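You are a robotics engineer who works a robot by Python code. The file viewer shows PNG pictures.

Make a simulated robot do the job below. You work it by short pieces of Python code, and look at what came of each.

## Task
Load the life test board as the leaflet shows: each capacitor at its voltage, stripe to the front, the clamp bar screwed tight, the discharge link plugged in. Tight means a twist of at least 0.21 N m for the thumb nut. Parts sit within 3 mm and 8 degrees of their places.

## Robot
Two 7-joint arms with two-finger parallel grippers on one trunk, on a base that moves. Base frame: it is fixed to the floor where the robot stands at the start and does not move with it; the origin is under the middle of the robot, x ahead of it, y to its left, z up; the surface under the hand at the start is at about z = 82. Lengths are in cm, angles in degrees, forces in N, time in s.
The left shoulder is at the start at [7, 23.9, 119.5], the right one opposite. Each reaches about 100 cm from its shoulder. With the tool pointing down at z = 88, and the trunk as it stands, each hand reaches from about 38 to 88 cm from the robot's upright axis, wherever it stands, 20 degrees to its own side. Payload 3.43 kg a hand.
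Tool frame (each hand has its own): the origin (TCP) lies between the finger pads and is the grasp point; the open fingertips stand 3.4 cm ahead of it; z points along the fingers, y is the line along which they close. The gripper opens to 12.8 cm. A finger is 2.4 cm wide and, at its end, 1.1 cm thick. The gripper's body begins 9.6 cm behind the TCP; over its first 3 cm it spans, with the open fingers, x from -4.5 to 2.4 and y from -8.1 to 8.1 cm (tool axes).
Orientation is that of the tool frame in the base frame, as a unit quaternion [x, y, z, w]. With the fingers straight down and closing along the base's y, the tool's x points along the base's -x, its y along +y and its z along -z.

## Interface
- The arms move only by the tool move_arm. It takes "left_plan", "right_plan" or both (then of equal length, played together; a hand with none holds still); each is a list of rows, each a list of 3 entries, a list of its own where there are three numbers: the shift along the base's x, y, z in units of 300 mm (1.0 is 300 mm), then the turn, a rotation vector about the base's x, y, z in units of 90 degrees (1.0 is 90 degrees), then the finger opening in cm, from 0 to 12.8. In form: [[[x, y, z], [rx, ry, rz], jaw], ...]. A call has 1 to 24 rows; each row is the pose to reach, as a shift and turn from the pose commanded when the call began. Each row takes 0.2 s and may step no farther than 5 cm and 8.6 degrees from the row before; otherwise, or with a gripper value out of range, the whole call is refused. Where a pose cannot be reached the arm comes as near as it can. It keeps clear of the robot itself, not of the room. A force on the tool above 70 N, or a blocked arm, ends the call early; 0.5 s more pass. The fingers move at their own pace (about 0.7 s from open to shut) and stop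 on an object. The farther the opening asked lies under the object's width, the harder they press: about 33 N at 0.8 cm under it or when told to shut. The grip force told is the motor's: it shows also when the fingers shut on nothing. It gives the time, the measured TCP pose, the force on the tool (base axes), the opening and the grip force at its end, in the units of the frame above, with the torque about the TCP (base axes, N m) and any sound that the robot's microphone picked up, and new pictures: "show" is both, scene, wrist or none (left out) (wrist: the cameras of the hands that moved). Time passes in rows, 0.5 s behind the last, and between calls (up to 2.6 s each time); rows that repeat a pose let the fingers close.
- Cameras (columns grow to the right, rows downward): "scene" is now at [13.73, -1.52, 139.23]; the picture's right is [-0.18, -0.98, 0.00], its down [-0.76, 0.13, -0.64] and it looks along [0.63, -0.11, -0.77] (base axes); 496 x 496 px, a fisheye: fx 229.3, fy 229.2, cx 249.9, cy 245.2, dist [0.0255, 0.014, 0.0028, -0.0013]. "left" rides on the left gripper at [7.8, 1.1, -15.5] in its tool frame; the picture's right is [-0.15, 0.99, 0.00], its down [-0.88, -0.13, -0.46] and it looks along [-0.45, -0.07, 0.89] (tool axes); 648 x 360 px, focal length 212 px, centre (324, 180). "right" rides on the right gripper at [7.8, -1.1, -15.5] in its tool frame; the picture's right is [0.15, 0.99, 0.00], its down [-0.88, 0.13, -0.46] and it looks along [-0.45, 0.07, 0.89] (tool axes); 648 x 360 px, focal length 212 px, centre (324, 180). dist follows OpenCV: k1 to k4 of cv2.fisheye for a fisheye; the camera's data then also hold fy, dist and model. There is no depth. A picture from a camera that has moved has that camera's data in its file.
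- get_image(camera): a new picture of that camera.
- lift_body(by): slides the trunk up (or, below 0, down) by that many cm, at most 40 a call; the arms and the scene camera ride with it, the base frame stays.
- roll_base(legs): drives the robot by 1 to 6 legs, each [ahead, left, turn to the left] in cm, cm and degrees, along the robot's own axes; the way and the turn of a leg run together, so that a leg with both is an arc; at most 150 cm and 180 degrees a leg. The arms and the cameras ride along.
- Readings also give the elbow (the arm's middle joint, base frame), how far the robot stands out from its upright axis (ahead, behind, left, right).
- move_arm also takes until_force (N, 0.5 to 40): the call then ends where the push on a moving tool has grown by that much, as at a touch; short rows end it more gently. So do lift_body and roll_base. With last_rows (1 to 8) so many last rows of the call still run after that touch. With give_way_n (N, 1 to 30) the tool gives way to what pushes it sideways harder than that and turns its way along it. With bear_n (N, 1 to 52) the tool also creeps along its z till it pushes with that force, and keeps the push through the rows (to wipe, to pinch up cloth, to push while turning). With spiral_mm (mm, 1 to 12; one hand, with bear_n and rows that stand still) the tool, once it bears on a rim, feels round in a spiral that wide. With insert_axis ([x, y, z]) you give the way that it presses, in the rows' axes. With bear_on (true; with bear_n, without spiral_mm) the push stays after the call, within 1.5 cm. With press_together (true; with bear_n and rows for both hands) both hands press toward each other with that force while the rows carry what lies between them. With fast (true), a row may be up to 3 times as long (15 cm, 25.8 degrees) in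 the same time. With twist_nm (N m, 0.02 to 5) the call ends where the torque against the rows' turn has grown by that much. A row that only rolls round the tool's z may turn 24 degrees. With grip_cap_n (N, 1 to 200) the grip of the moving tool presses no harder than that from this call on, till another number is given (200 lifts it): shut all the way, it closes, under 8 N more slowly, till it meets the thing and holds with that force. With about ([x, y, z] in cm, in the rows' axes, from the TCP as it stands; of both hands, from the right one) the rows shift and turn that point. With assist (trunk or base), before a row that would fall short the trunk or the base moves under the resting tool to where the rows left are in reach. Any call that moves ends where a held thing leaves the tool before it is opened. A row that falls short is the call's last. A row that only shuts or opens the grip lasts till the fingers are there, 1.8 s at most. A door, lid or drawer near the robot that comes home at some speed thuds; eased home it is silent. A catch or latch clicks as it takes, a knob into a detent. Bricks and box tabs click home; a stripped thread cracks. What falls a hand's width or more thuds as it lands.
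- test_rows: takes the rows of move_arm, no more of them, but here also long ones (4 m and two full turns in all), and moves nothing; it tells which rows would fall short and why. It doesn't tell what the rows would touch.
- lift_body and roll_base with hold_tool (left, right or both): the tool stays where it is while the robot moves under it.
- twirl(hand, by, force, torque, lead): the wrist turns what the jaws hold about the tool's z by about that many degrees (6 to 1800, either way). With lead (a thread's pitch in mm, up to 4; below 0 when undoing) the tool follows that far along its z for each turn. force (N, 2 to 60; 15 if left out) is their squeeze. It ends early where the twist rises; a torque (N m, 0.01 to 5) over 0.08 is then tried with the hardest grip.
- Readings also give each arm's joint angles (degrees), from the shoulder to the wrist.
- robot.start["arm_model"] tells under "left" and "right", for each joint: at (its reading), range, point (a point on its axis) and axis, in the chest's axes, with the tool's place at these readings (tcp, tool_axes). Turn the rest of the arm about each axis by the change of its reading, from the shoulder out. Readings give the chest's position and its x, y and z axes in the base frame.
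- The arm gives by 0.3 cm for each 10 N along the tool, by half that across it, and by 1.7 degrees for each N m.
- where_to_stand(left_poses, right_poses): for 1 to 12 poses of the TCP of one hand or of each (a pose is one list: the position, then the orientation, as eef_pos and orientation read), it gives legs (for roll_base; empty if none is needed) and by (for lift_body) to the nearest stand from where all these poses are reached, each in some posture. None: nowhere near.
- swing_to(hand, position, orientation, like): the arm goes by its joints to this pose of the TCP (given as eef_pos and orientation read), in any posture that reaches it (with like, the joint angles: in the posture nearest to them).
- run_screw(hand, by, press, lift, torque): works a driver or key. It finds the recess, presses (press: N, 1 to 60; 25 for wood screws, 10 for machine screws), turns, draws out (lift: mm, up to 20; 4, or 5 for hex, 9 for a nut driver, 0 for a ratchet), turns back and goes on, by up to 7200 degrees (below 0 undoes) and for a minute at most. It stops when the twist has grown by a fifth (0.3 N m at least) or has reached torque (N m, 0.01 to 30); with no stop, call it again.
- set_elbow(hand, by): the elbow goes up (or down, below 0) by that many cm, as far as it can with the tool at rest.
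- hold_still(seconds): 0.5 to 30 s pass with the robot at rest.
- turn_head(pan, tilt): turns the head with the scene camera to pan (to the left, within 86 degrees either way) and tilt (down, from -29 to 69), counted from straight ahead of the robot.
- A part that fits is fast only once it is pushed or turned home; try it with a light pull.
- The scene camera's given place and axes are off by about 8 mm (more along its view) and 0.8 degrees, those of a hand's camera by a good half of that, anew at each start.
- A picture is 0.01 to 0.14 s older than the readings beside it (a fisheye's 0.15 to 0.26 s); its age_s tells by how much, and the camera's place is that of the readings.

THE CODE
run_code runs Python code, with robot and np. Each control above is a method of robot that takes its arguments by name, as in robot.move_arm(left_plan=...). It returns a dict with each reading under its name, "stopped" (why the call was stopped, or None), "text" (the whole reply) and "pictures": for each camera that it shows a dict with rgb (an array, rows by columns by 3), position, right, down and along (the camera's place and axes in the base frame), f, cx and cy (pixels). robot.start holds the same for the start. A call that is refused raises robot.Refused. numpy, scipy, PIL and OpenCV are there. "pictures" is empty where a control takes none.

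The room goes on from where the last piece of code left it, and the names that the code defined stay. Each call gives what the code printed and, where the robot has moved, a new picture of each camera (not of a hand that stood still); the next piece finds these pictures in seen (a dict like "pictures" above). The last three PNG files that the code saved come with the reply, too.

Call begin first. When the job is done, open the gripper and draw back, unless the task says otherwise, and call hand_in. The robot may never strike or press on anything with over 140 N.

Request:
begin()

```text
The code runs in /workdir/runs/start0.
time_s: 0.0
left_eef_pos: [59.65, 17.43, 115.17]
left_orientation: [-0.001, 1.0, 0.0, 0.0]
left_ft_force: [0.1, -0.3, 0.3]
left_moment: [0.04, 0.0, 0.02]
left_width: 12.79
left_gripper_force: 0.1
left_joint angles: [95.2, 32.1, -66.6, 96.8, 98.0, -115.2, 67.4]
left_elbow: [44.12, 44.2, 124.33]
right_eef_pos: [42.74, -30.07, 120.83]
right_orientation: [0.0, 1.0, 0.001, -0.001]
right_ft_force: [0.2, 0.9, 0.1]
right_moment: [0.01, 0.05, 0.02]
right_width: 12.8
right_gripper_force: 0.1
right_joint angles: [-12.3, 138.0, 30.2, 121.7, 135.9, -74.9, 43.9]
right_elbow: [16.87, -51.56, 151.08]
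trunk travel left (down, up): [-67.5, 26.5]
robot x, y, heading: [0.19, 0.17, -0.0]
stands out: [64.9, 29.9, 52.4, 60.0]
chest position: [0.39, -0.11, 119.49]
chest axes: [[1.0, 0.0, -0.0036], [0.0, 1.0, 0.0004], [0.0036, -0.0004, 1.0]]
head pan, tilt: [-10.1, 50.1]
at 0 s; pictures: scene, right, left
```

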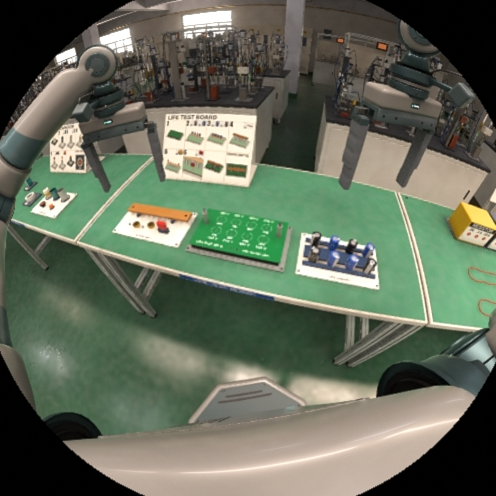

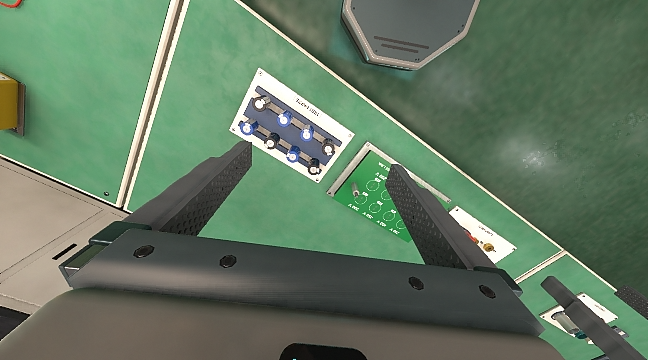

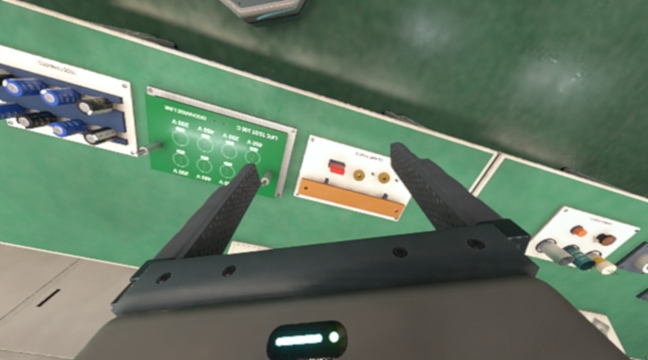

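```python
from PIL import Image
import cv2, json
s=robot.start
print(s.keys())
print(s['arm_model'])
for k,v in s['pictures'].items():
    print(k,{a:b for a,b in v.items() if a!='rgb'})
def crop(p,box,sc,name):
    im=Image.fromarray(p['rgb'] if isinstance(p,dict) else p).crop(box)
    im=im.resize((int(im.width*sc),int(im.height*sc)),Image.LANCZOS); im.save(name)
crop(s['pictures']['scene'],(100,90,400,300),4,'a.png')
```

```text
dict_keys(['stopped', 'text', 'time_s', 'left_eef_pos', 'left_orientation', 'left_ft_force', 'left_moment', 'left_width', 'left_gripper_force', 'left_joint angles', 'left_elbow', 'right_eef_pos', 'right_orientation', 'right_ft_force', 'right_moment', 'right_width', 'right_gripper_force', 'right_joint angles', 'right_elbow', 'trunk travel left (down, up)', 'robot x, y, heading', 'stands out', 'chest position', 'chest axes', 'head pan, tilt', 'pictures', 'arm_model'])
{'left': {'at': [95.22, 32.1, -66.65, 96.8, 98.03, -115.22, 67.41], 'range': [[-66.0, 170.0], [-23.0, 147.0], [-147.0, 147.0], [2.0, 144.0], [-164.0, 164.0], [-115.0, 115.0], [-172.0, 172.0]], 'point': [[6.58, 16.38, 0.05], [6.58, 24.0, 0.05], [17.41, 30.82, 1.08], [44.17, 44.22, 4.91], [50.79, 36.65, 9.95], [58.69, 17.54, 19.76], [58.72, 17.53, 14.26]], 'axis': [[0.0, -1.0, 0.0004], [-0.0945, 0.0004, 0.9955], [-0.8434, -0.5314, -0.0799], [0.2965, -0.3362, -0.8939], [-0.3451, 0.835, -0.4285], [-0.9232, -0.3843, -0.0054], [-0.006, 0.0004, 1.0]], 'slides': [False, False, False, False, False, False, False], 'tcp': [58.83, 17.53, -3.84], 'tool_axes': [[-1.0, -0.0002, -0.006], [-0.0002, 1.0, -0.0004], [0.006, -0.0004, -1.0]]}, 'right': {'at': [-12.31, 138.05, 30.24, 121.72, 135.86, -74.88, 43.92], 'range': [[-66.0, 170.0], [-23.0, 147.0], [-147.0, 147.0], [2.0, 144.0], [-164.0, 164.0],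 [-115.0, 115.0], [-172.0, 172.0]], 'point': [[6.58, -16.28, 0.07], [6.58, -23.89, 0.07], [8.58, -32.48, 9.42], [16.25, -51.3, 31.71], [25.75, -45.29, 31.22], [41.7, -29.96, 25.34], [41.73, -29.96, 19.84]], 'axis': [[0.0, -1.0, 0.0004], [-0.9777, 0.0001, 0.2098], [0.156, -0.6682, 0.7274], [-0.3712, 0.6428, 0.6701], [0.6966, 0.67, -0.2568], [0.694, -0.72, 0.0041], [0.0059, 0.0, -1.0]], 'slides': [False, False, False, False, False, False, False], 'tcp': [41.84, -29.96, 1.74], 'tool_axes': [[-1.0, -0.0006, -0.0059], [-0.0006, 1.0, 0.0], [0.0059, 0.0, -1.0]]}}
scene {'position': array([ 13.73,  -1.52, 139.23]), 'right': array([-1.752e-01, -9.845e-01,  2.000e-04]), 'down': array([-0.7576,  0.1347, -0.6387]), 'along': array([ 0.6288, -0.112 , -0.7695]), 'f': 229.3, 'cx': 249.9, 'cy': 245.2, 'fy': 229.2, 'dist': array([ 0.0255,  0.014 ,  0.0028, -0.0013]), 'model': 'fisheye', 'age_s': 0.215}
right {'position': array([ 35.05, -31.14, 136.54]), 'right': array([-0.1474,  0.989 ,  0.001 ]), 'down': array([0.8807, 0.1308, 0.4552]), 'along': array([ 0.4502,  0.068 , -0.8904]), 'f': 212.1, 'cx': 324.0, 'cy': 180.0, 'age_s': 0.018}
left {'position': array([ 51.81,  18.6 , 130.58]), 'right': array([1.468e-01, 9.892e-01, 6.000e-04]), 'down': array([ 0.8817, -0.1311,  0.4534]), 'along': array([ 0.4485, -0.066 , -0.8914]), 'f': 212.1, 'cx': 324.0, 'cy': 180.0, 'age_s': 0.036}
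at 0 s; pictures: a.png
```

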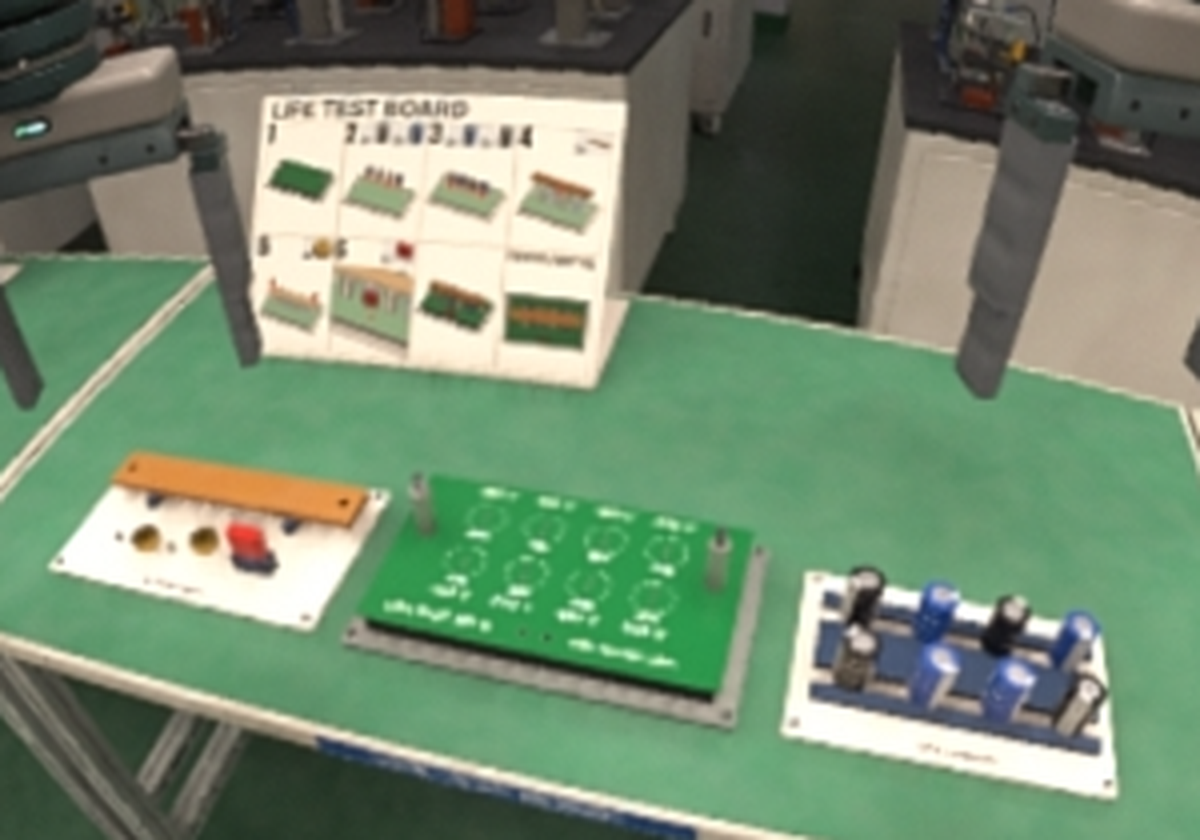

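```python
from scipy.spatial.transform import Rotation as R
np.set_printoptions(precision=3,suppress=True)
def ray(p,u,v):
    if p.get('model')=='fisheye':
        K=np.array([[p['f'],0,p['cx']],[0,p['fy'],p['cy']],[0,0,1.]])
        q=cv2.fisheye.undistortPoints(np.array([[[u,v]]],float),K,np.array(p['dist'],float))[0,0]
    else: q=np.array([(u-p['cx'])/p['f'],(v-p['cy'])/p['f']])
    d=p['along']+q[0]*p['right']+q[1]*p['down']
    return d/np.linalg.norm(d)
def onz(p,u,v,z):
    d=ray(p,u,v); return p['position']+d*(z-p['position'][2])/d[2]
def proj(p,X):
    X=np.atleast_2d(X)-p['position']
    c=np.stack([X@p['right'],X@p['down'],X@p['along']],1)
    if p.get('model')=='fisheye':
        r=np.hypot(c[:,0],c[:,1]); th=np.arctan2(r,c[:,2]); k=p['dist']
        td=th*(1+k[0]*th**2+k[1]*th**4+k[2]*th**6+k[3]*th**8)
        return np.stack([p['cx']+p['f']*td*c[:,0]/r,p['cy']+p['fy']*td*c[:,1]/r],1)
    return np.stack([p['cx']+p['f']*c[:,0]/c[:,2],p['cy']+p['f']*c[:,1]/c[:,2]],1)
def tri(obs):
    A=np.zeros((3,3));b=np.zeros(3)
    for p,u,v in obs:
        d=ray(p,u,v);M=np.eye(3)-np.outer(d,d);A+=M;b+=M@p['position']
    X=np.linalg.solve(A,b)
    return X,[np.round(proj(p,X)[0]-[u,v],1) for p,u,v in obs]
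P=s['pictures']
sc=P['scene']
def S(u,v): return (100+u/4,90+v/4)
for n,uv in dict(boardFL=(345,642),boardFR=(735,725),boardBR=(768,545),trayFL=(782,735),trayFR=(1118,797),trayBL=(808,570),lFL=(50,570),lFR=(315,628),leafL=(255,355),leafR=(597,388)).items():
    print(n,onz(sc,*S(*uv),82))
print(tri([(sc,*S(1118,797)),(P['right'],260,68)]))
print(tri([(sc,*S(782,735)),(P['right'],354,135),(P['left'],131,82)]))
print(tri([(sc,*S(315,628)),(P['left'],309,135)]))
```

```text
boardFL [61.915 10.963 82.   ]
boardFR [ 48.741 -18.049  82.   ]
boardBR [ 66.457 -26.005  82.   ]
trayFL [ 47.202 -21.312  82.   ]
trayFR [ 36.063 -46.175  82.   ]
trayBL [ 62.966 -28.605  82.   ]
lFL [76.009 41.101 82.   ]
lFR [63.865 13.543 82.   ]
leafL [107.56  22.9   82.  ]
leafR [ 91.951 -15.168  82.   ]
(array([ 36.198, -45.704,  82.313]), [array([-0.9, -0.5]), array([-0.9, -1.5])])
(array([ 47.86 , -21.343,  81.868]), [array([-0.6, -1.6]), array([-0.2, -2.4]), array([0.9, 0.6])])
(array([64.083, 13.427, 81.897]), [array([ 0.4, -0.3]), array([ 0.6, -0.5])])
at 0 s; pictures: none, as the robot has not moved
```

```python
for uv in [(100,247),(240,291),(420,323)]:
    x=onz(sc,*uv,82); a=np.radians(-24.5); print(x, x[0]*np.cos(a)+x[1]*np.sin(a))
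r=robot.roll_base(legs=[[0,0,-24.5],[0,15,0]])
print(r['text'])
```

```text
[69.365 44.995 82.   ] 44.460907084278375
[44.491 -4.173 82.   ] 42.21569335987404
[ 21.544 -54.94   82.   ] 42.387037356061704
time_s: 3.4
left_eef_pos: [67.6, 4.81, 115.17]
left_orientation: [0.21, 0.978, 0.0, 0.0]
left_ft_force: [-0.6, 0.1, 1.0]
left_moment: [0.0, -0.02, 0.03]
left_width: 12.79
left_gripper_force: 0.1
left_joint angles: [95.2, 32.0, -66.7, 96.7, 98.0, -115.3, 67.4]
left_elbow: [65.0, 35.45, 124.17]
right_eef_pos: [32.65, -31.32, 120.82]
right_orientation: [0.21, 0.978, 0.001, 0.0]
right_ft_force: [-0.1, 0.1, 0.2]
right_moment: [0.05, -0.02, 0.03]
right_width: 12.8
right_gripper_force: 0.0
right_joint angles: [-12.3, 138.0, 30.2, 121.7, 135.9, -74.9, 43.9]
right_elbow: [0.27, -40.15, 151.16]
trunk travel left (down, up): [-67.5, 26.5]
robot x, y, heading: [6.38, 13.83, -24.0]
stands out: [65.0, 29.9, 52.3, 60.1]
chest position: [6.48, 13.33, 119.44]
chest axes: [[0.9113, -0.4116, -0.0036], [0.4116, 0.9114, 0.0008], [0.0029, -0.0022, 1.0]]
head pan, tilt: [-10.1, 50.1]
at 3 s; pictures: scene, right, left
```

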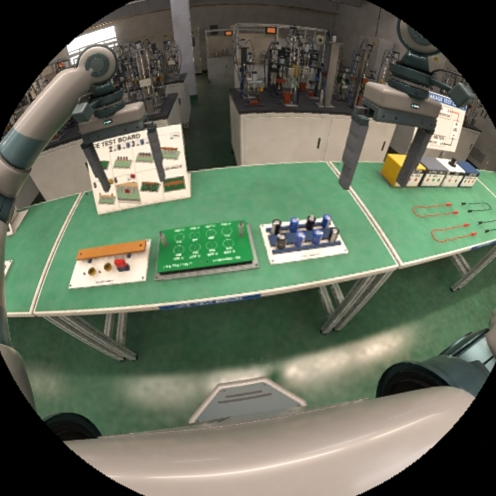

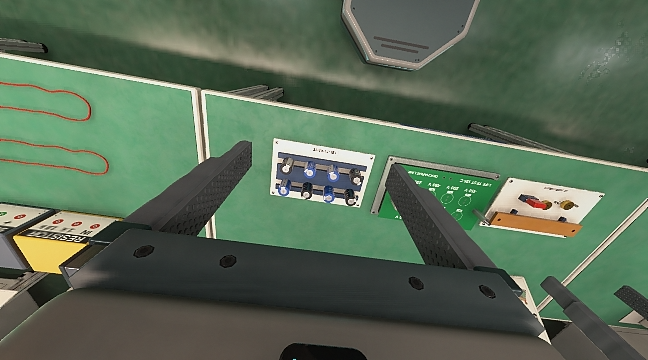

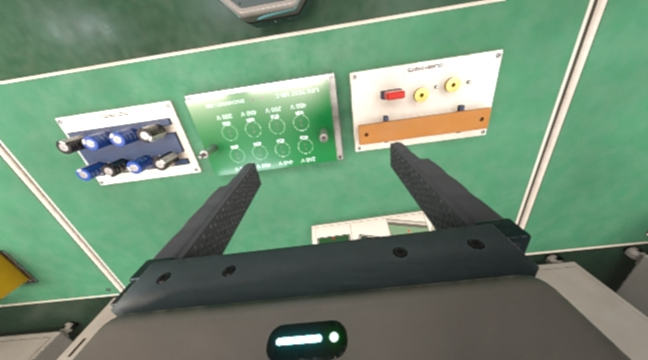

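```python
RB=R.from_euler('z',-24.3,degrees=True)
def W(p): return RB.apply(p)
def B(p): return RB.inv().apply(p)
last=r
def upd(r):
    global last
    last=r; return r
def pose(h,r=None):
    r=r or last
    return B(np.array(r[h+'_eef_pos'])), RB.inv()*R.from_quat(r[h+'_orientation'])
DOWN=R.from_quat([0,1,0,0])
def ori(yaw=0,pitch=0,roll=0):
    # pitch>0: fingers swing toward +x (bench); applied before yaw
    return R.from_euler('z',yaw,degrees=True)*R.from_euler('x',roll,degrees=True)*R.from_euler('y',-pitch,degrees=True)*DOWN
jaw={'left':12.8,'right':12.8}
def rows(h,p=None,o=None,j=None,step=4.0,astep=7.5,nmin=1):
    p0,o0=pose(h)
    d=np.zeros(3) if p is None else np.array(p,float)-p0
    rv=np.zeros(3) if o is None else (o*o0.inv()).as_rotvec(degrees=True)
    n=int(max(nmin,np.ceil(np.linalg.norm(d)/step),np.ceil(np.linalg.norm(rv)/astep)))
    j=jaw[h] if j is None else j
    return [[list(W(d*k/n)/30),list(W(rv*k/n)/90),j] for k in range(1,n+1)]
def st(h,r=None):
    r=r or last
    p,o=pose(h,r); z=o.apply([0,0,1]); y=o.apply([0,1,0])
    print(h,'t',r['time_s'],'p',p,'z',z,'yaw %.1f'%np.degrees(np.arctan2(-y[0],y[1])),'F',B(r[h+'_ft_force']).round(1),'M',B(r[h+'_moment']).round(2),'w',r[h+'_width'],'g',r[h+'_gripper_force'],'stop',r['stopped'], 'J',r[h+'_joint angles'])
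    for l in r['text'].split('\n'):
        if not any(l.startswith(k) for k in ('time_s','left_','right_','trunk tr','robot x','stands','chest','head pan','at ')): print('   >>',l)
def go(h,p=None,o=None,j=None,step=4.0,astep=7.5,nmin=1,quiet=False,**kw):
    if j is not None: jaw[h]=j
    while True:
        rw=rows(h,p,o,j,step,astep,nmin)
        r=upd(robot.move_arm(**{h+'_plan':rw[:24]},**kw))
        if len(rw)<=24 or r['stopped']: break
        nmin=1
    if not quiet or r['stopped']: st(h)
    return r
def bcam(p):
    q=dict(p)
    for k in ('position','right','down','along'): q[k]=B(p[k])
    return q
def pic(c):
    r=robot.get_image(camera=c)
    return bcam(r['pictures'][c])
def test(h,p=None,o=None):
    print(robot.test_rows(**{h+'_plan':rows(h,p,o,step=10,astep=20)[:24]})['text'])
st('left');st('right')
sc2=bcam(seen['scene']); sc1=bcam(sc)
print(onz(sc2,96,214,82),onz(sc2,191,196,82))
print(tri([(sc1,*S(625,100)),(sc2,182,124)]))
test('left',[66,45,108],ori(0,50))
```

```text
left t 3.4 p [ 59.631  32.202 115.17 ] z [ 0.  0. -1.] yaw 0.1 F [-0.6 -0.2  1. ] M [ 0.01 -0.02  0.03] w 12.79 g 0.1 stop None J [95.2, 32.0, -66.7, 96.7, 98.0, -115.3, 67.4]
right t 3.4 p [ 42.646 -15.109 120.82 ] z [-0.     0.002 -1.   ] yaw 0.1 F [-0.1  0.   0.2] M [0.05 0.   0.03] w 12.8 g 0.0 stop None J [-12.3, 138.0, 30.2, 121.7, 135.9, -74.9, 43.9]
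[89.726 68.128 82.   ] [90.691 24.331 82.   ]
(array([ 99.164,  23.586, 110.282]), [array([-0.1,  0.5]), array([-0. , -0.5])])
every row is in reach
at 3 s; pictures: scene
```

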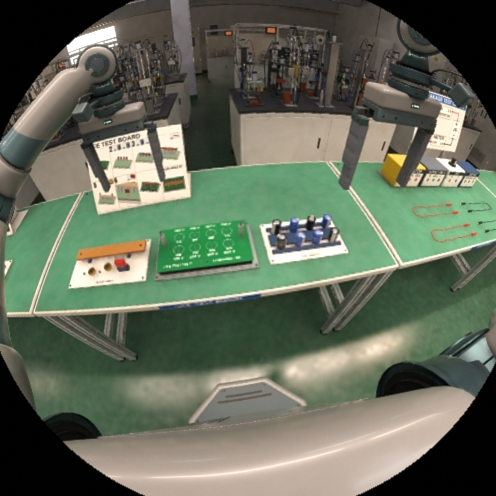

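```python
test('left',[82,45,107],ori(0,62))
go('left',[82,45,107],ori(0,62))
p=pic('left')
Image.fromarray(p['rgb']).rotate(180).resize((1620,900),Image.LANCZOS).save('a.png')
```

```text
every row is in reach
left t 6.6 p [ 81.963  45.27  107.13 ] z [ 0.881  0.004 -0.473] yaw 0.2 F [-0.3  0.3  0.5] M [ 0.01 -0.03  0.03] w 12.79 g 0.0 stop None J [81.9, 49.3, -80.0, 101.1, 32.3, -59.4, 64.5]
   >> left joints allow a turn about the tool's z of: [280.0, -200.0]
at 7 s; pictures: scene, left, a.png
```

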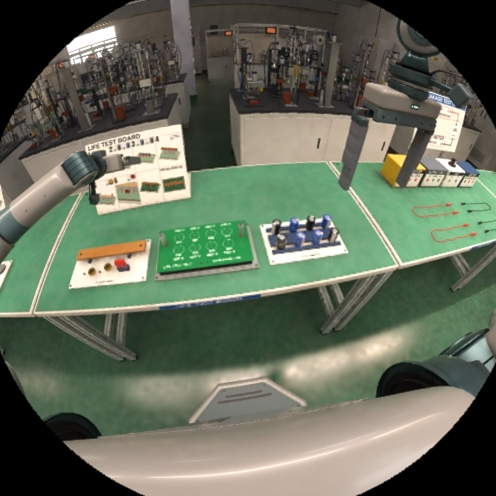

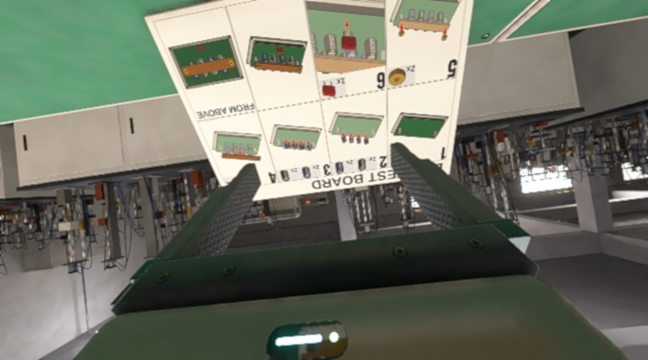

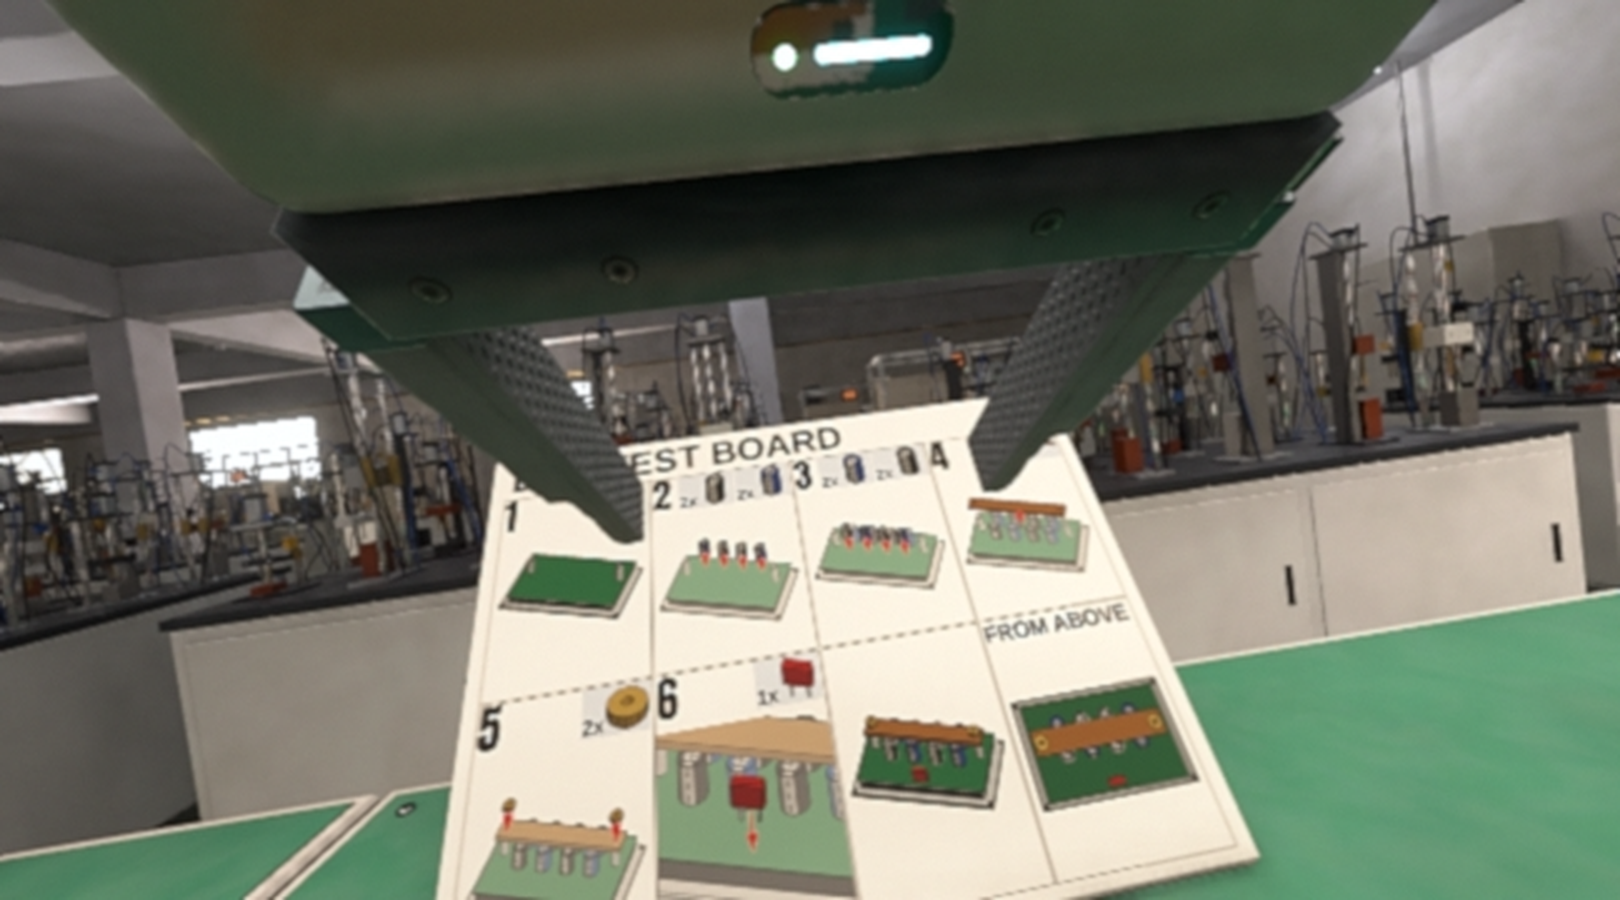

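```python
def rect(p,O,ex,ey,w,h,ppc):
    # rectified view of plane: O top-left, ex right, ey down (unit, cm)
    xs,ys=np.meshgrid(np.arange(int(w*ppc))/ppc,np.arange(int(h*ppc))/ppc)
    X=np.array(O)+xs[...,None]*np.array(ex)+ys[...,None]*np.array(ey)
    uv=proj(p,X.reshape(-1,3)).reshape(xs.shape+(2,)).astype(np.float32)
    return cv2.remap(p['rgb'],uv[...,0],uv[...,1],cv2.INTER_CUBIC)
ey=np.array([-9,0,-28.]);ey/=np.linalg.norm(ey)
go('left',[89,45,110],ori(0,66))
p=pic('left'); Image.fromarray(rect(p,[99.5,69,112],[0,-1,0],ey,48,20,33)).save('a.png')
go('left',[84,45,100],ori(0,60))
p=pic('left'); Image.fromarray(rect(p,[95.3,69,99],[0,-1,0],ey,48,20,33)).save('b.png')
go('left',[70,45,110],ori(0,40))
```

```text
left t 7.6 p [ 88.875  44.88  110.02 ] z [ 0.913 -0.    -0.407] yaw 0.0 F [ 0.8 -0.3 -0.3] M [0.01 0.   0.02] w 12.79 g 0.0 stop None J [84.5, 42.9, -80.4, 87.2, 32.2, -51.9, 61.1]
   >> left joints allow a turn about the tool's z of: [290.0, -210.0]
left t 8.9 p [83.981 45.051 99.88 ] z [ 0.869 -0.006 -0.495] yaw -0.3 F [ 0.7 -0.2  0.1] M [ 0.04  0.01 -0.02] w 12.79 g 0.0 stop None J [76.4, 46.5, -81.4, 94.6, 27.8, -53.4, 66.2]
   >> left joints allow a turn about the tool's z of: [290.0, -200.0]
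left t 10.5 p [ 70.284  45.011 110.12 ] z [ 0.642  0.002 -0.767] yaw 0.1 F [ 0.7 -1.  -0.1] M [ 0.02  0.02 -0.01] w 12.79 g 0.1 stop None J [92.0, 53.6, -78.3, 111.9, 62.1, -80.5, 58.4]
   >> left joints allow a turn about the tool's z of: [240.0, -120.0]
at 11 s; pictures: scene, left, a.png, b.png
```

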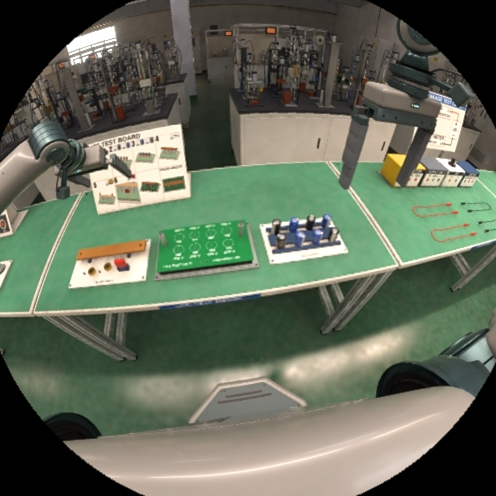

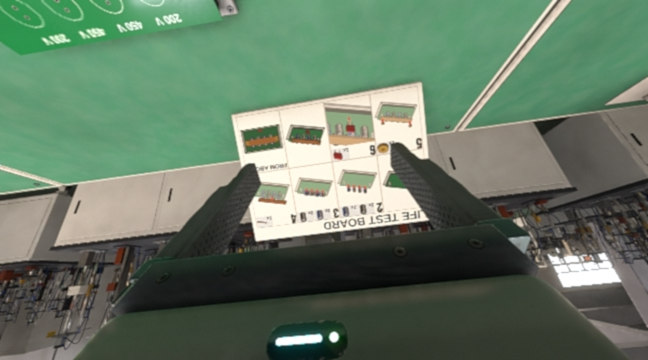

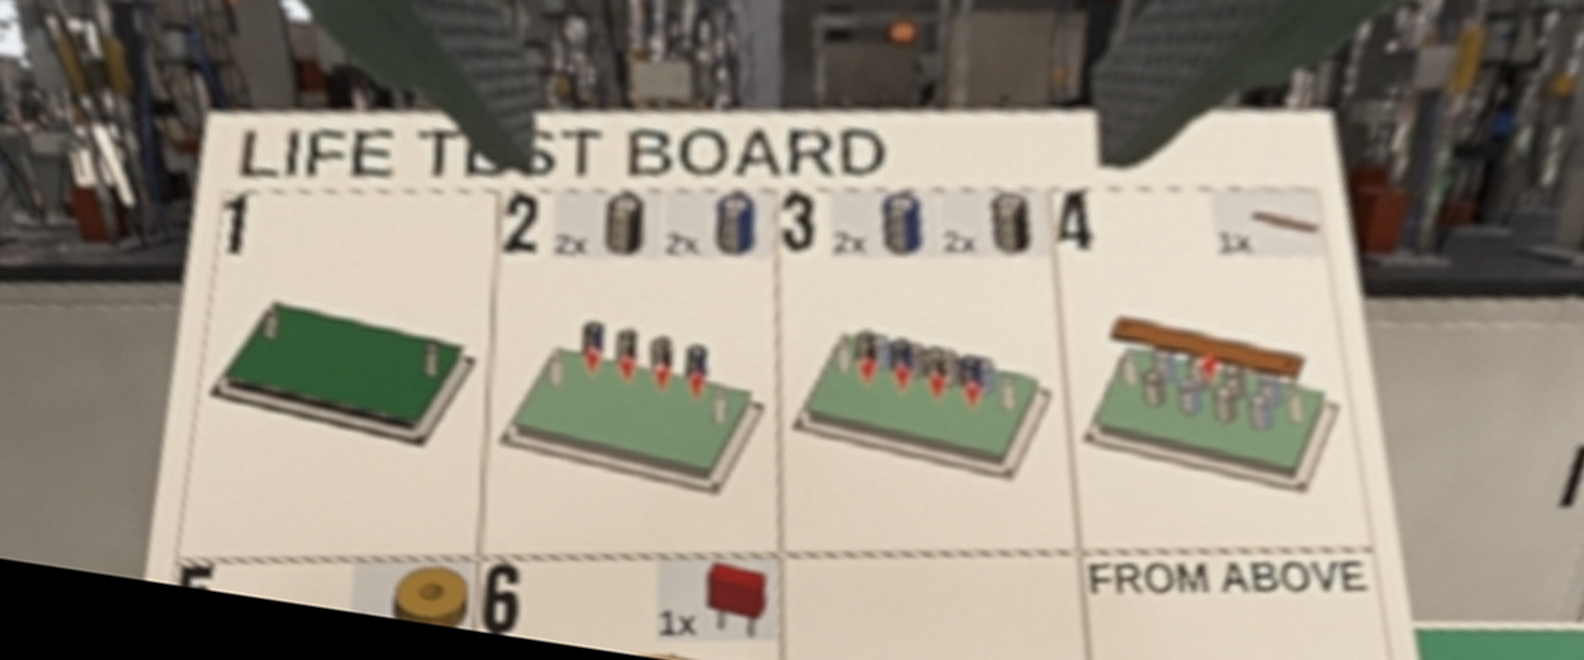

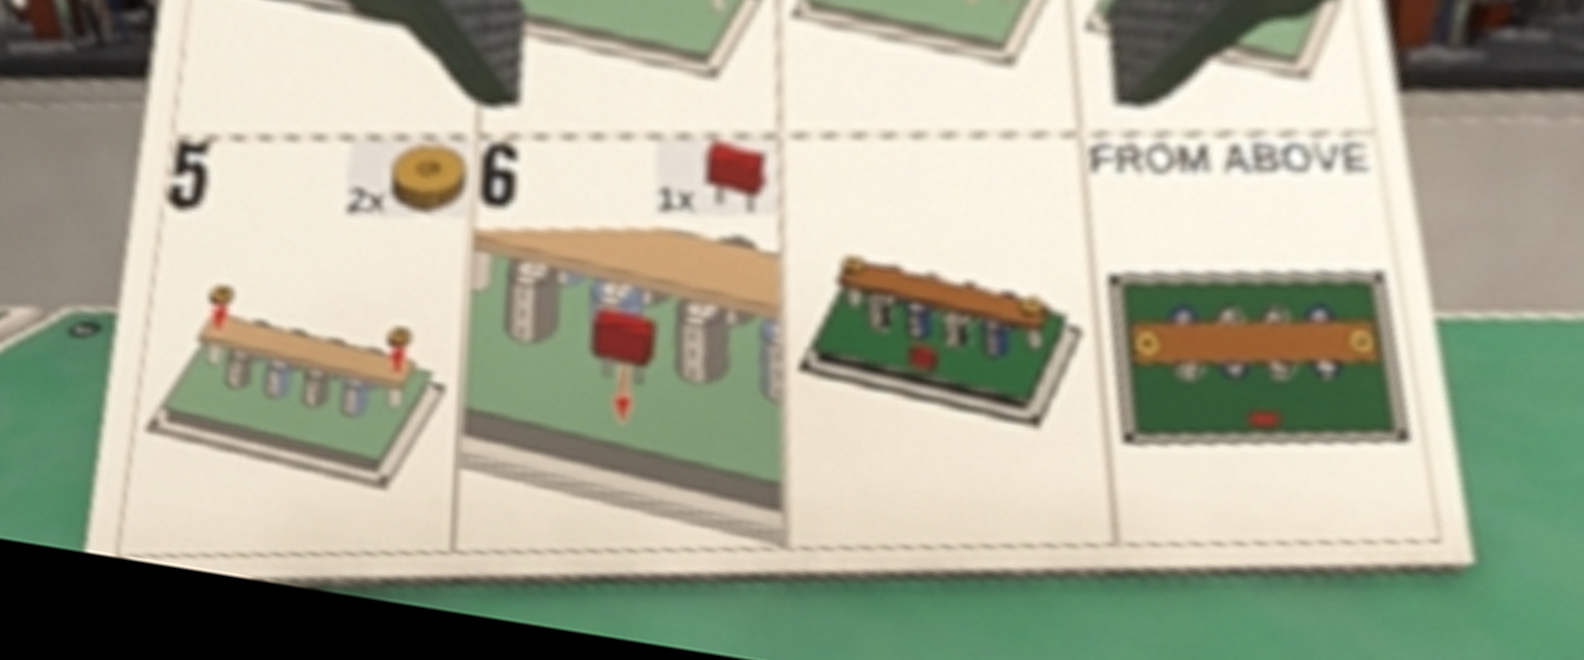

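```python
go('left',[58,52,104],ori(0,0))
pL0=pic('left')
print(onz(sc2,304,240,84))
go('right',[61,-10,97],ori(0,0))
pT=pic('right')
def big(p,name,box=(124,0,524,240),sc=4):
    im=Image.fromarray(p['rgb']).crop(box)
    im.resize((int(im.width*sc),int(im.height*sc)),Image.LANCZOS).rotate(180).save(name)
big(pT,'a.png')
go('right',[64,19,97],ori(0,0))
pB=pic('right'); big(pB,'b.png')
big(pL0,'c.png')
```

```text
left t 12.5 p [ 57.718  52.163 104.   ] z [-0.005 -0.003 -1.   ] yaw -0.1 F [ 0.2 -0.6  0.3] M [-0.02  0.    0.03] w 12.79 g 0.0 stop None J [94.3, 58.3, -82.4, 103.6, 95.0, -100.3, 45.9]
   >> left joints allow a turn about the tool's z of: [210.0, -120.0]
[ 57.935 -12.326  84.   ]
right t 15.5 p [ 61.07  -10.082  97.09 ] z [-0.002 -0.    -1.   ] yaw -0.0 F [ 0.4 -0.1  0.5] M [0. 0. 0.] w 12.8 g 0.1 stop None J [-57.2, 146.7, 41.1, 102.3, 114.2, -58.3, 50.1]
   >> right joints allow a turn about the tool's z of: [120.0, -220.0]
right t 16.5 p [61.289 -4.98  97.11 ] z [-0.002 -0.002 -1.   ] yaw -0.0 F [-0.6  0.1  0.5] M [-0.01 -0.    0.01] w 12.8 g 0.1 stop None J [-65.4, 146.9, 55.5, 101.2, 107.5, -67.1, 58.3]
   >> right hand out of reach, approached as far as the arm can: row 2 (row 2: joint 1, 2 at its end (1 is at the shoulder); short by 2.2 cm and 0.0 degrees)
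   >> right joints allow a turn about the tool's z of: [110.0, -230.0]
at 17 s; pictures: scene, right, left, a.png, b.png, c.png
```

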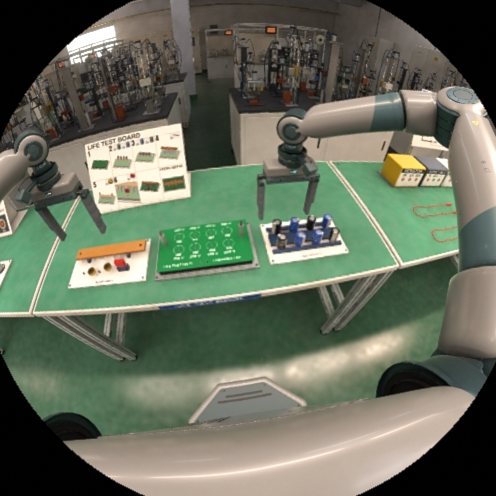

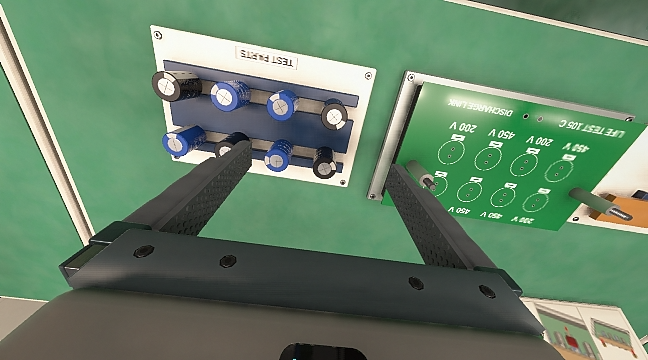

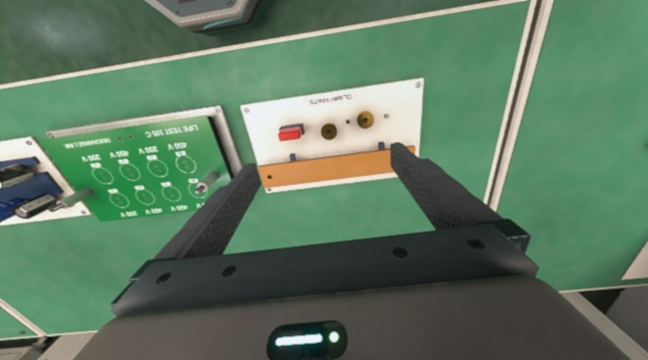

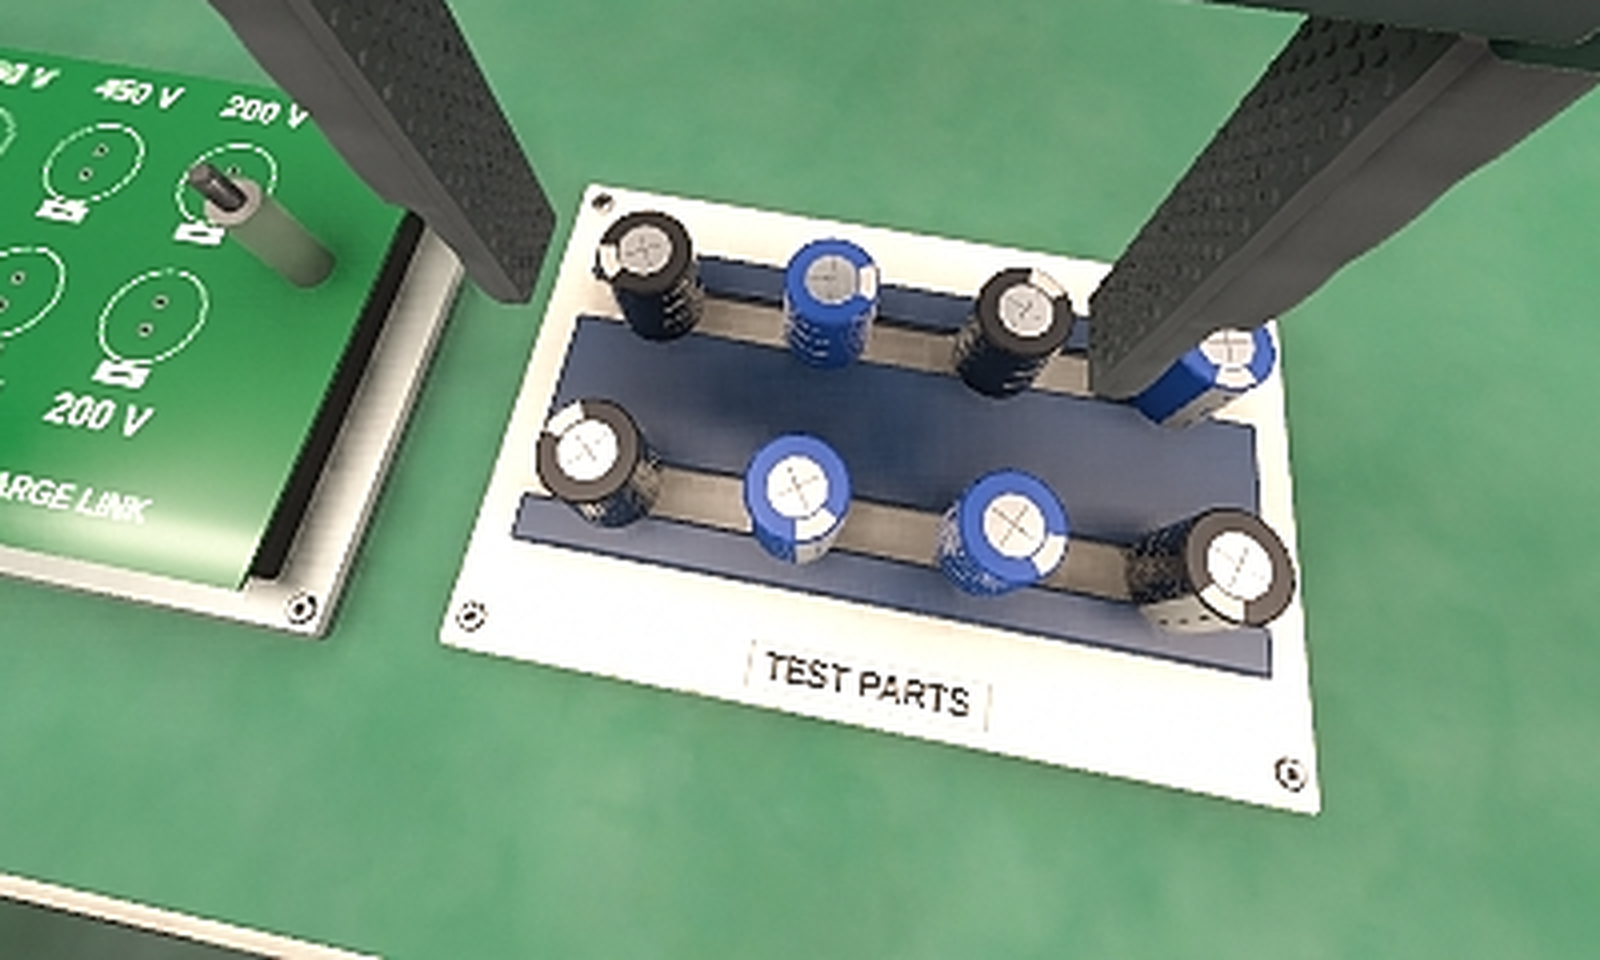

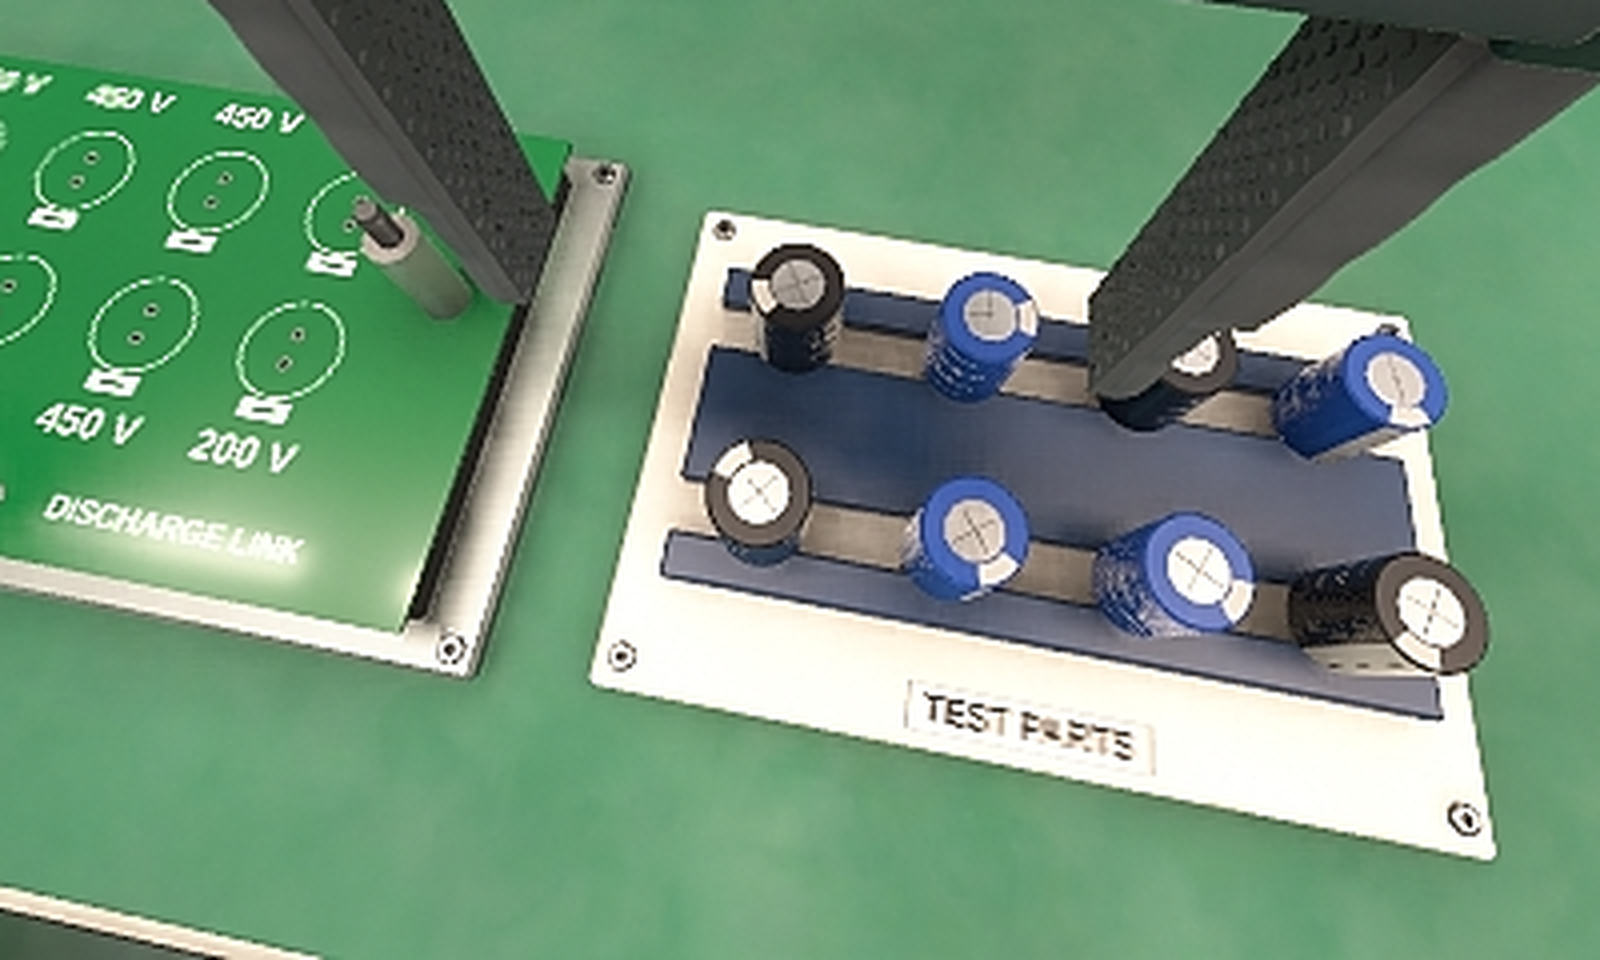

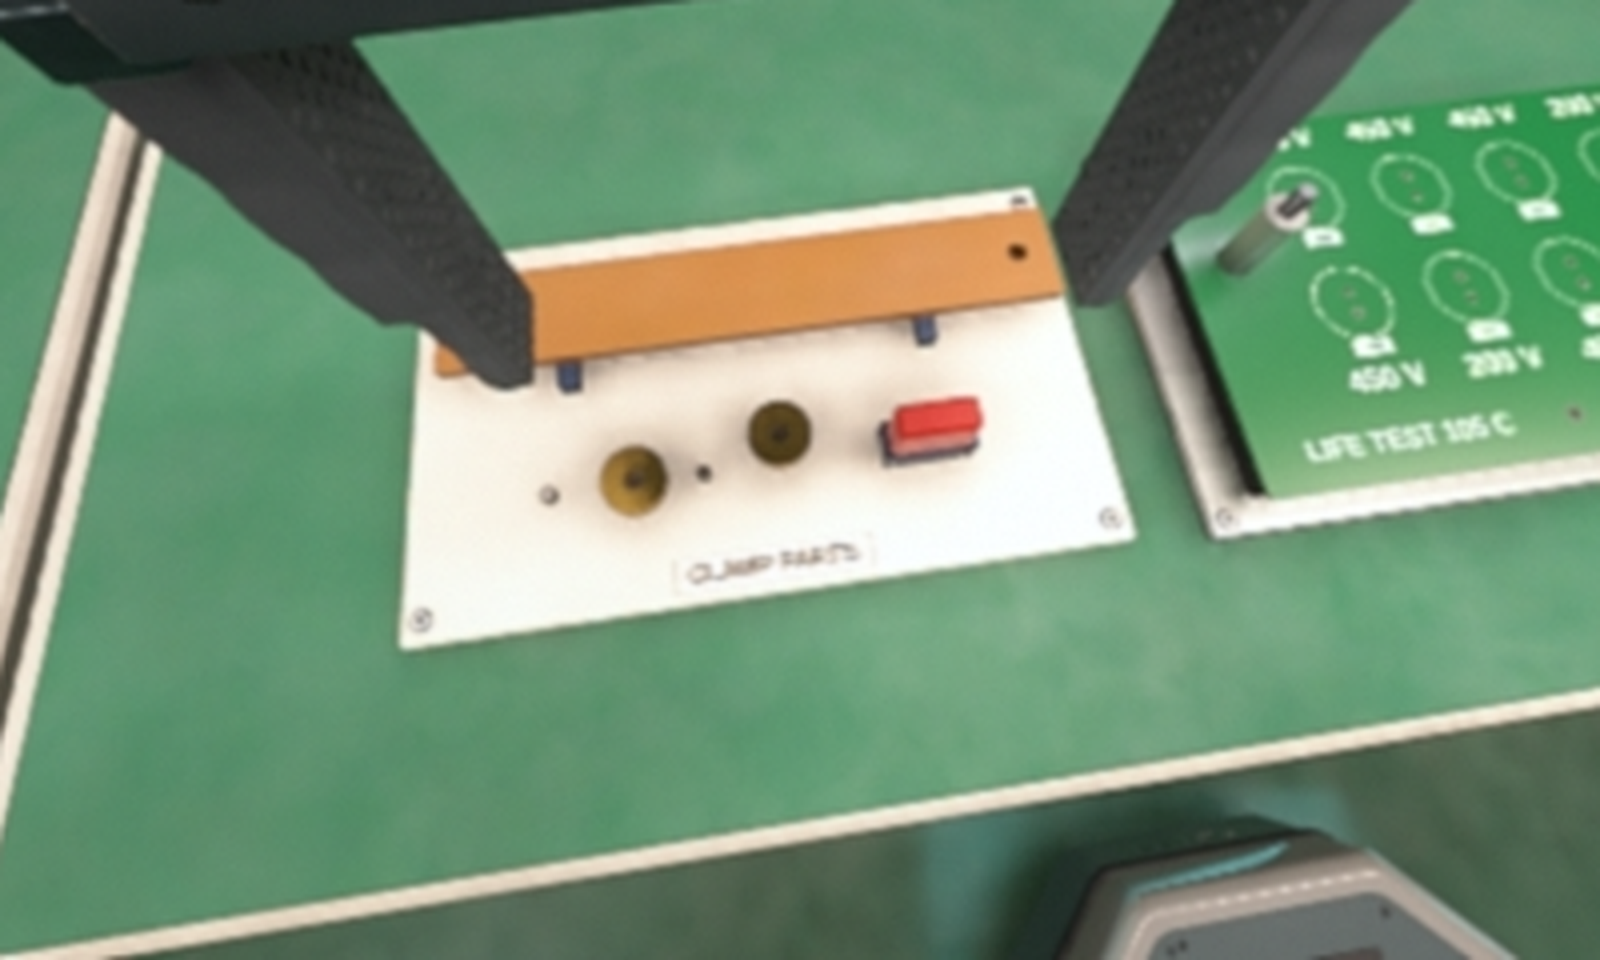

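```python
AM=robot.start['arm_model']
def fk_chest(h,q):
    m=AM[h]; Rr=R.identity(); t=np.zeros(3); pts=[]
    for i in range(7):
        a=np.array(m['axis'][i]); a/=np.linalg.norm(a); c=np.array(m['point'][i])
        pts.append(Rr.apply(c)+t)
        Ri=R.from_rotvec(a*(q[i]-m['at'][i]),degrees=True)
        t=Rr.apply(c-Ri.apply(c))+t; Rr=Rr*Ri
    return Rr.apply(m['tcp'])+t, Rr*R.from_matrix(np.array(m['tool_axes']).T), np.array(pts)
def fk(h,q,r=None):
    r=r or last
    C=R.from_matrix(np.array(r['chest axes']))
    c=np.array(r['chest position'])
    # choose the reading of the axes that fits the heading
    if abs(np.degrees(np.arctan2(*C.apply([1,0,0])[[1,0]]))-r['robot x, y, heading'][2])>5: C=C.inv()
    p,o,pts=fk_chest(h,q)
    return B(C.apply(p)+c), RB.inv()*C*o, B(C.apply(pts)+c)
for h in ('left','right'):
    p,o,pts=fk(h,last[h+'_joint angles']); print(p,pose(h)[0],(o*pose(h)[1].inv()).magnitude()*57.3,pts[3])
from scipy.optimize import least_squares
def ik(h,p,o,q0,wq=0.01):
    rg=np.array(AM[h]['range'])
    def f(q):
        pp,oo,_=fk(h,q); return np.r_[pp-p,(oo*o.inv()).as_rotvec()*20,(q-q0)*wq]
    s=least_squares(f,np.clip(q0,rg[:,0]+1,rg[:,1]-1),bounds=(rg[:,0],rg[:,1]))
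    return s.x,np.linalg.norm(s.fun[:6])
rng=np.random.default_rng(0); rg=np.array(AM['right']['range'])
for k in range(14):
    q,e=ik('right',np.array([60,5,97.]),ori(0),rng.uniform(rg[:,0],rg[:,1]),0.001)
    if e<0.3: print(q.round(0),round(e,2),fk('right',q)[2][3])
print(last['chest position'])
```

```text
[ 57.523  52.326 104.27 ] [ 57.677  52.156 104.03 ] 0.3344357483588091 [ 32.236  73.977 121.607]
[61.031 -4.837 97.517] [61.289 -4.98  97.11 ] 0.14852951644468798 [ 41.84  -29.837 133.333]
[  70.   23.  -59.  100. -106.  115. -111.] 0.0 [ 45.851 -22.625 107.164]
[  84.   28.  -80.  100.  -94.   98. -108.] 0.0 [ 46.444 -25.657 116.104]
[ 108.   25. -115.  100.  -76.   71. -111.] 0.0 [ 45.667 -23.881 130.813]
[  70.   23.  -59.  100.   74. -115.   69.] 0.0 [ 45.853 -22.626 107.171]
[  70.   23.  -59.  100.   74. -115.   69.] 0.0 [ 45.853 -22.626 107.171]
[6.74, 13.63, 119.4]
at 17 s; pictures: none, as the robot has not moved
```

```python
go('right',[56,-14,112],ori(0))
q,e=ik('right',np.array([58,-5,110.]),ori(0,10),np.array([95,28,-95,100,85,-95,70.]),0.01); print(q,e)
def swing(h,p,o,like):
    r=upd(robot.swing_to(hand=h,position=list(W(p)),orientation=list((RB*o).as_quat()),like=list(map(float,like)))); st(h)
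swing('right',[58,-5,110],ori(0,10),q)
```

```text
right t 18.8 p [ 56.048 -14.05  112.14 ] z [ 0.003  0.003 -1.   ] yaw 0.1 F [-0.7  0.   1. ] M [ 0.03 -0.03  0.01] w 12.8 g 0.0 stop None J [-49.0, 133.3, 58.0, 106.5, 115.7, -82.5, 50.3]
   >> right joints allow a turn about the tool's z of: [130.0, -220.0]
[103.148  42.498 -85.56  111.793  94.598 -95.192  69.61 ] 0.005587986215564894
right t 26.4 p [ 57.912  -5.057 109.98 ] z [ 0.17  -0.002 -0.985] yaw 0.2 F [0.  0.7 0.1] M [0. 0. 0.] w 12.8 g 0.1 stop None J [101.8, 42.3, -83.3, 112.3, 94.2, -96.8, 70.2]
at 26 s; pictures: scene, right
```

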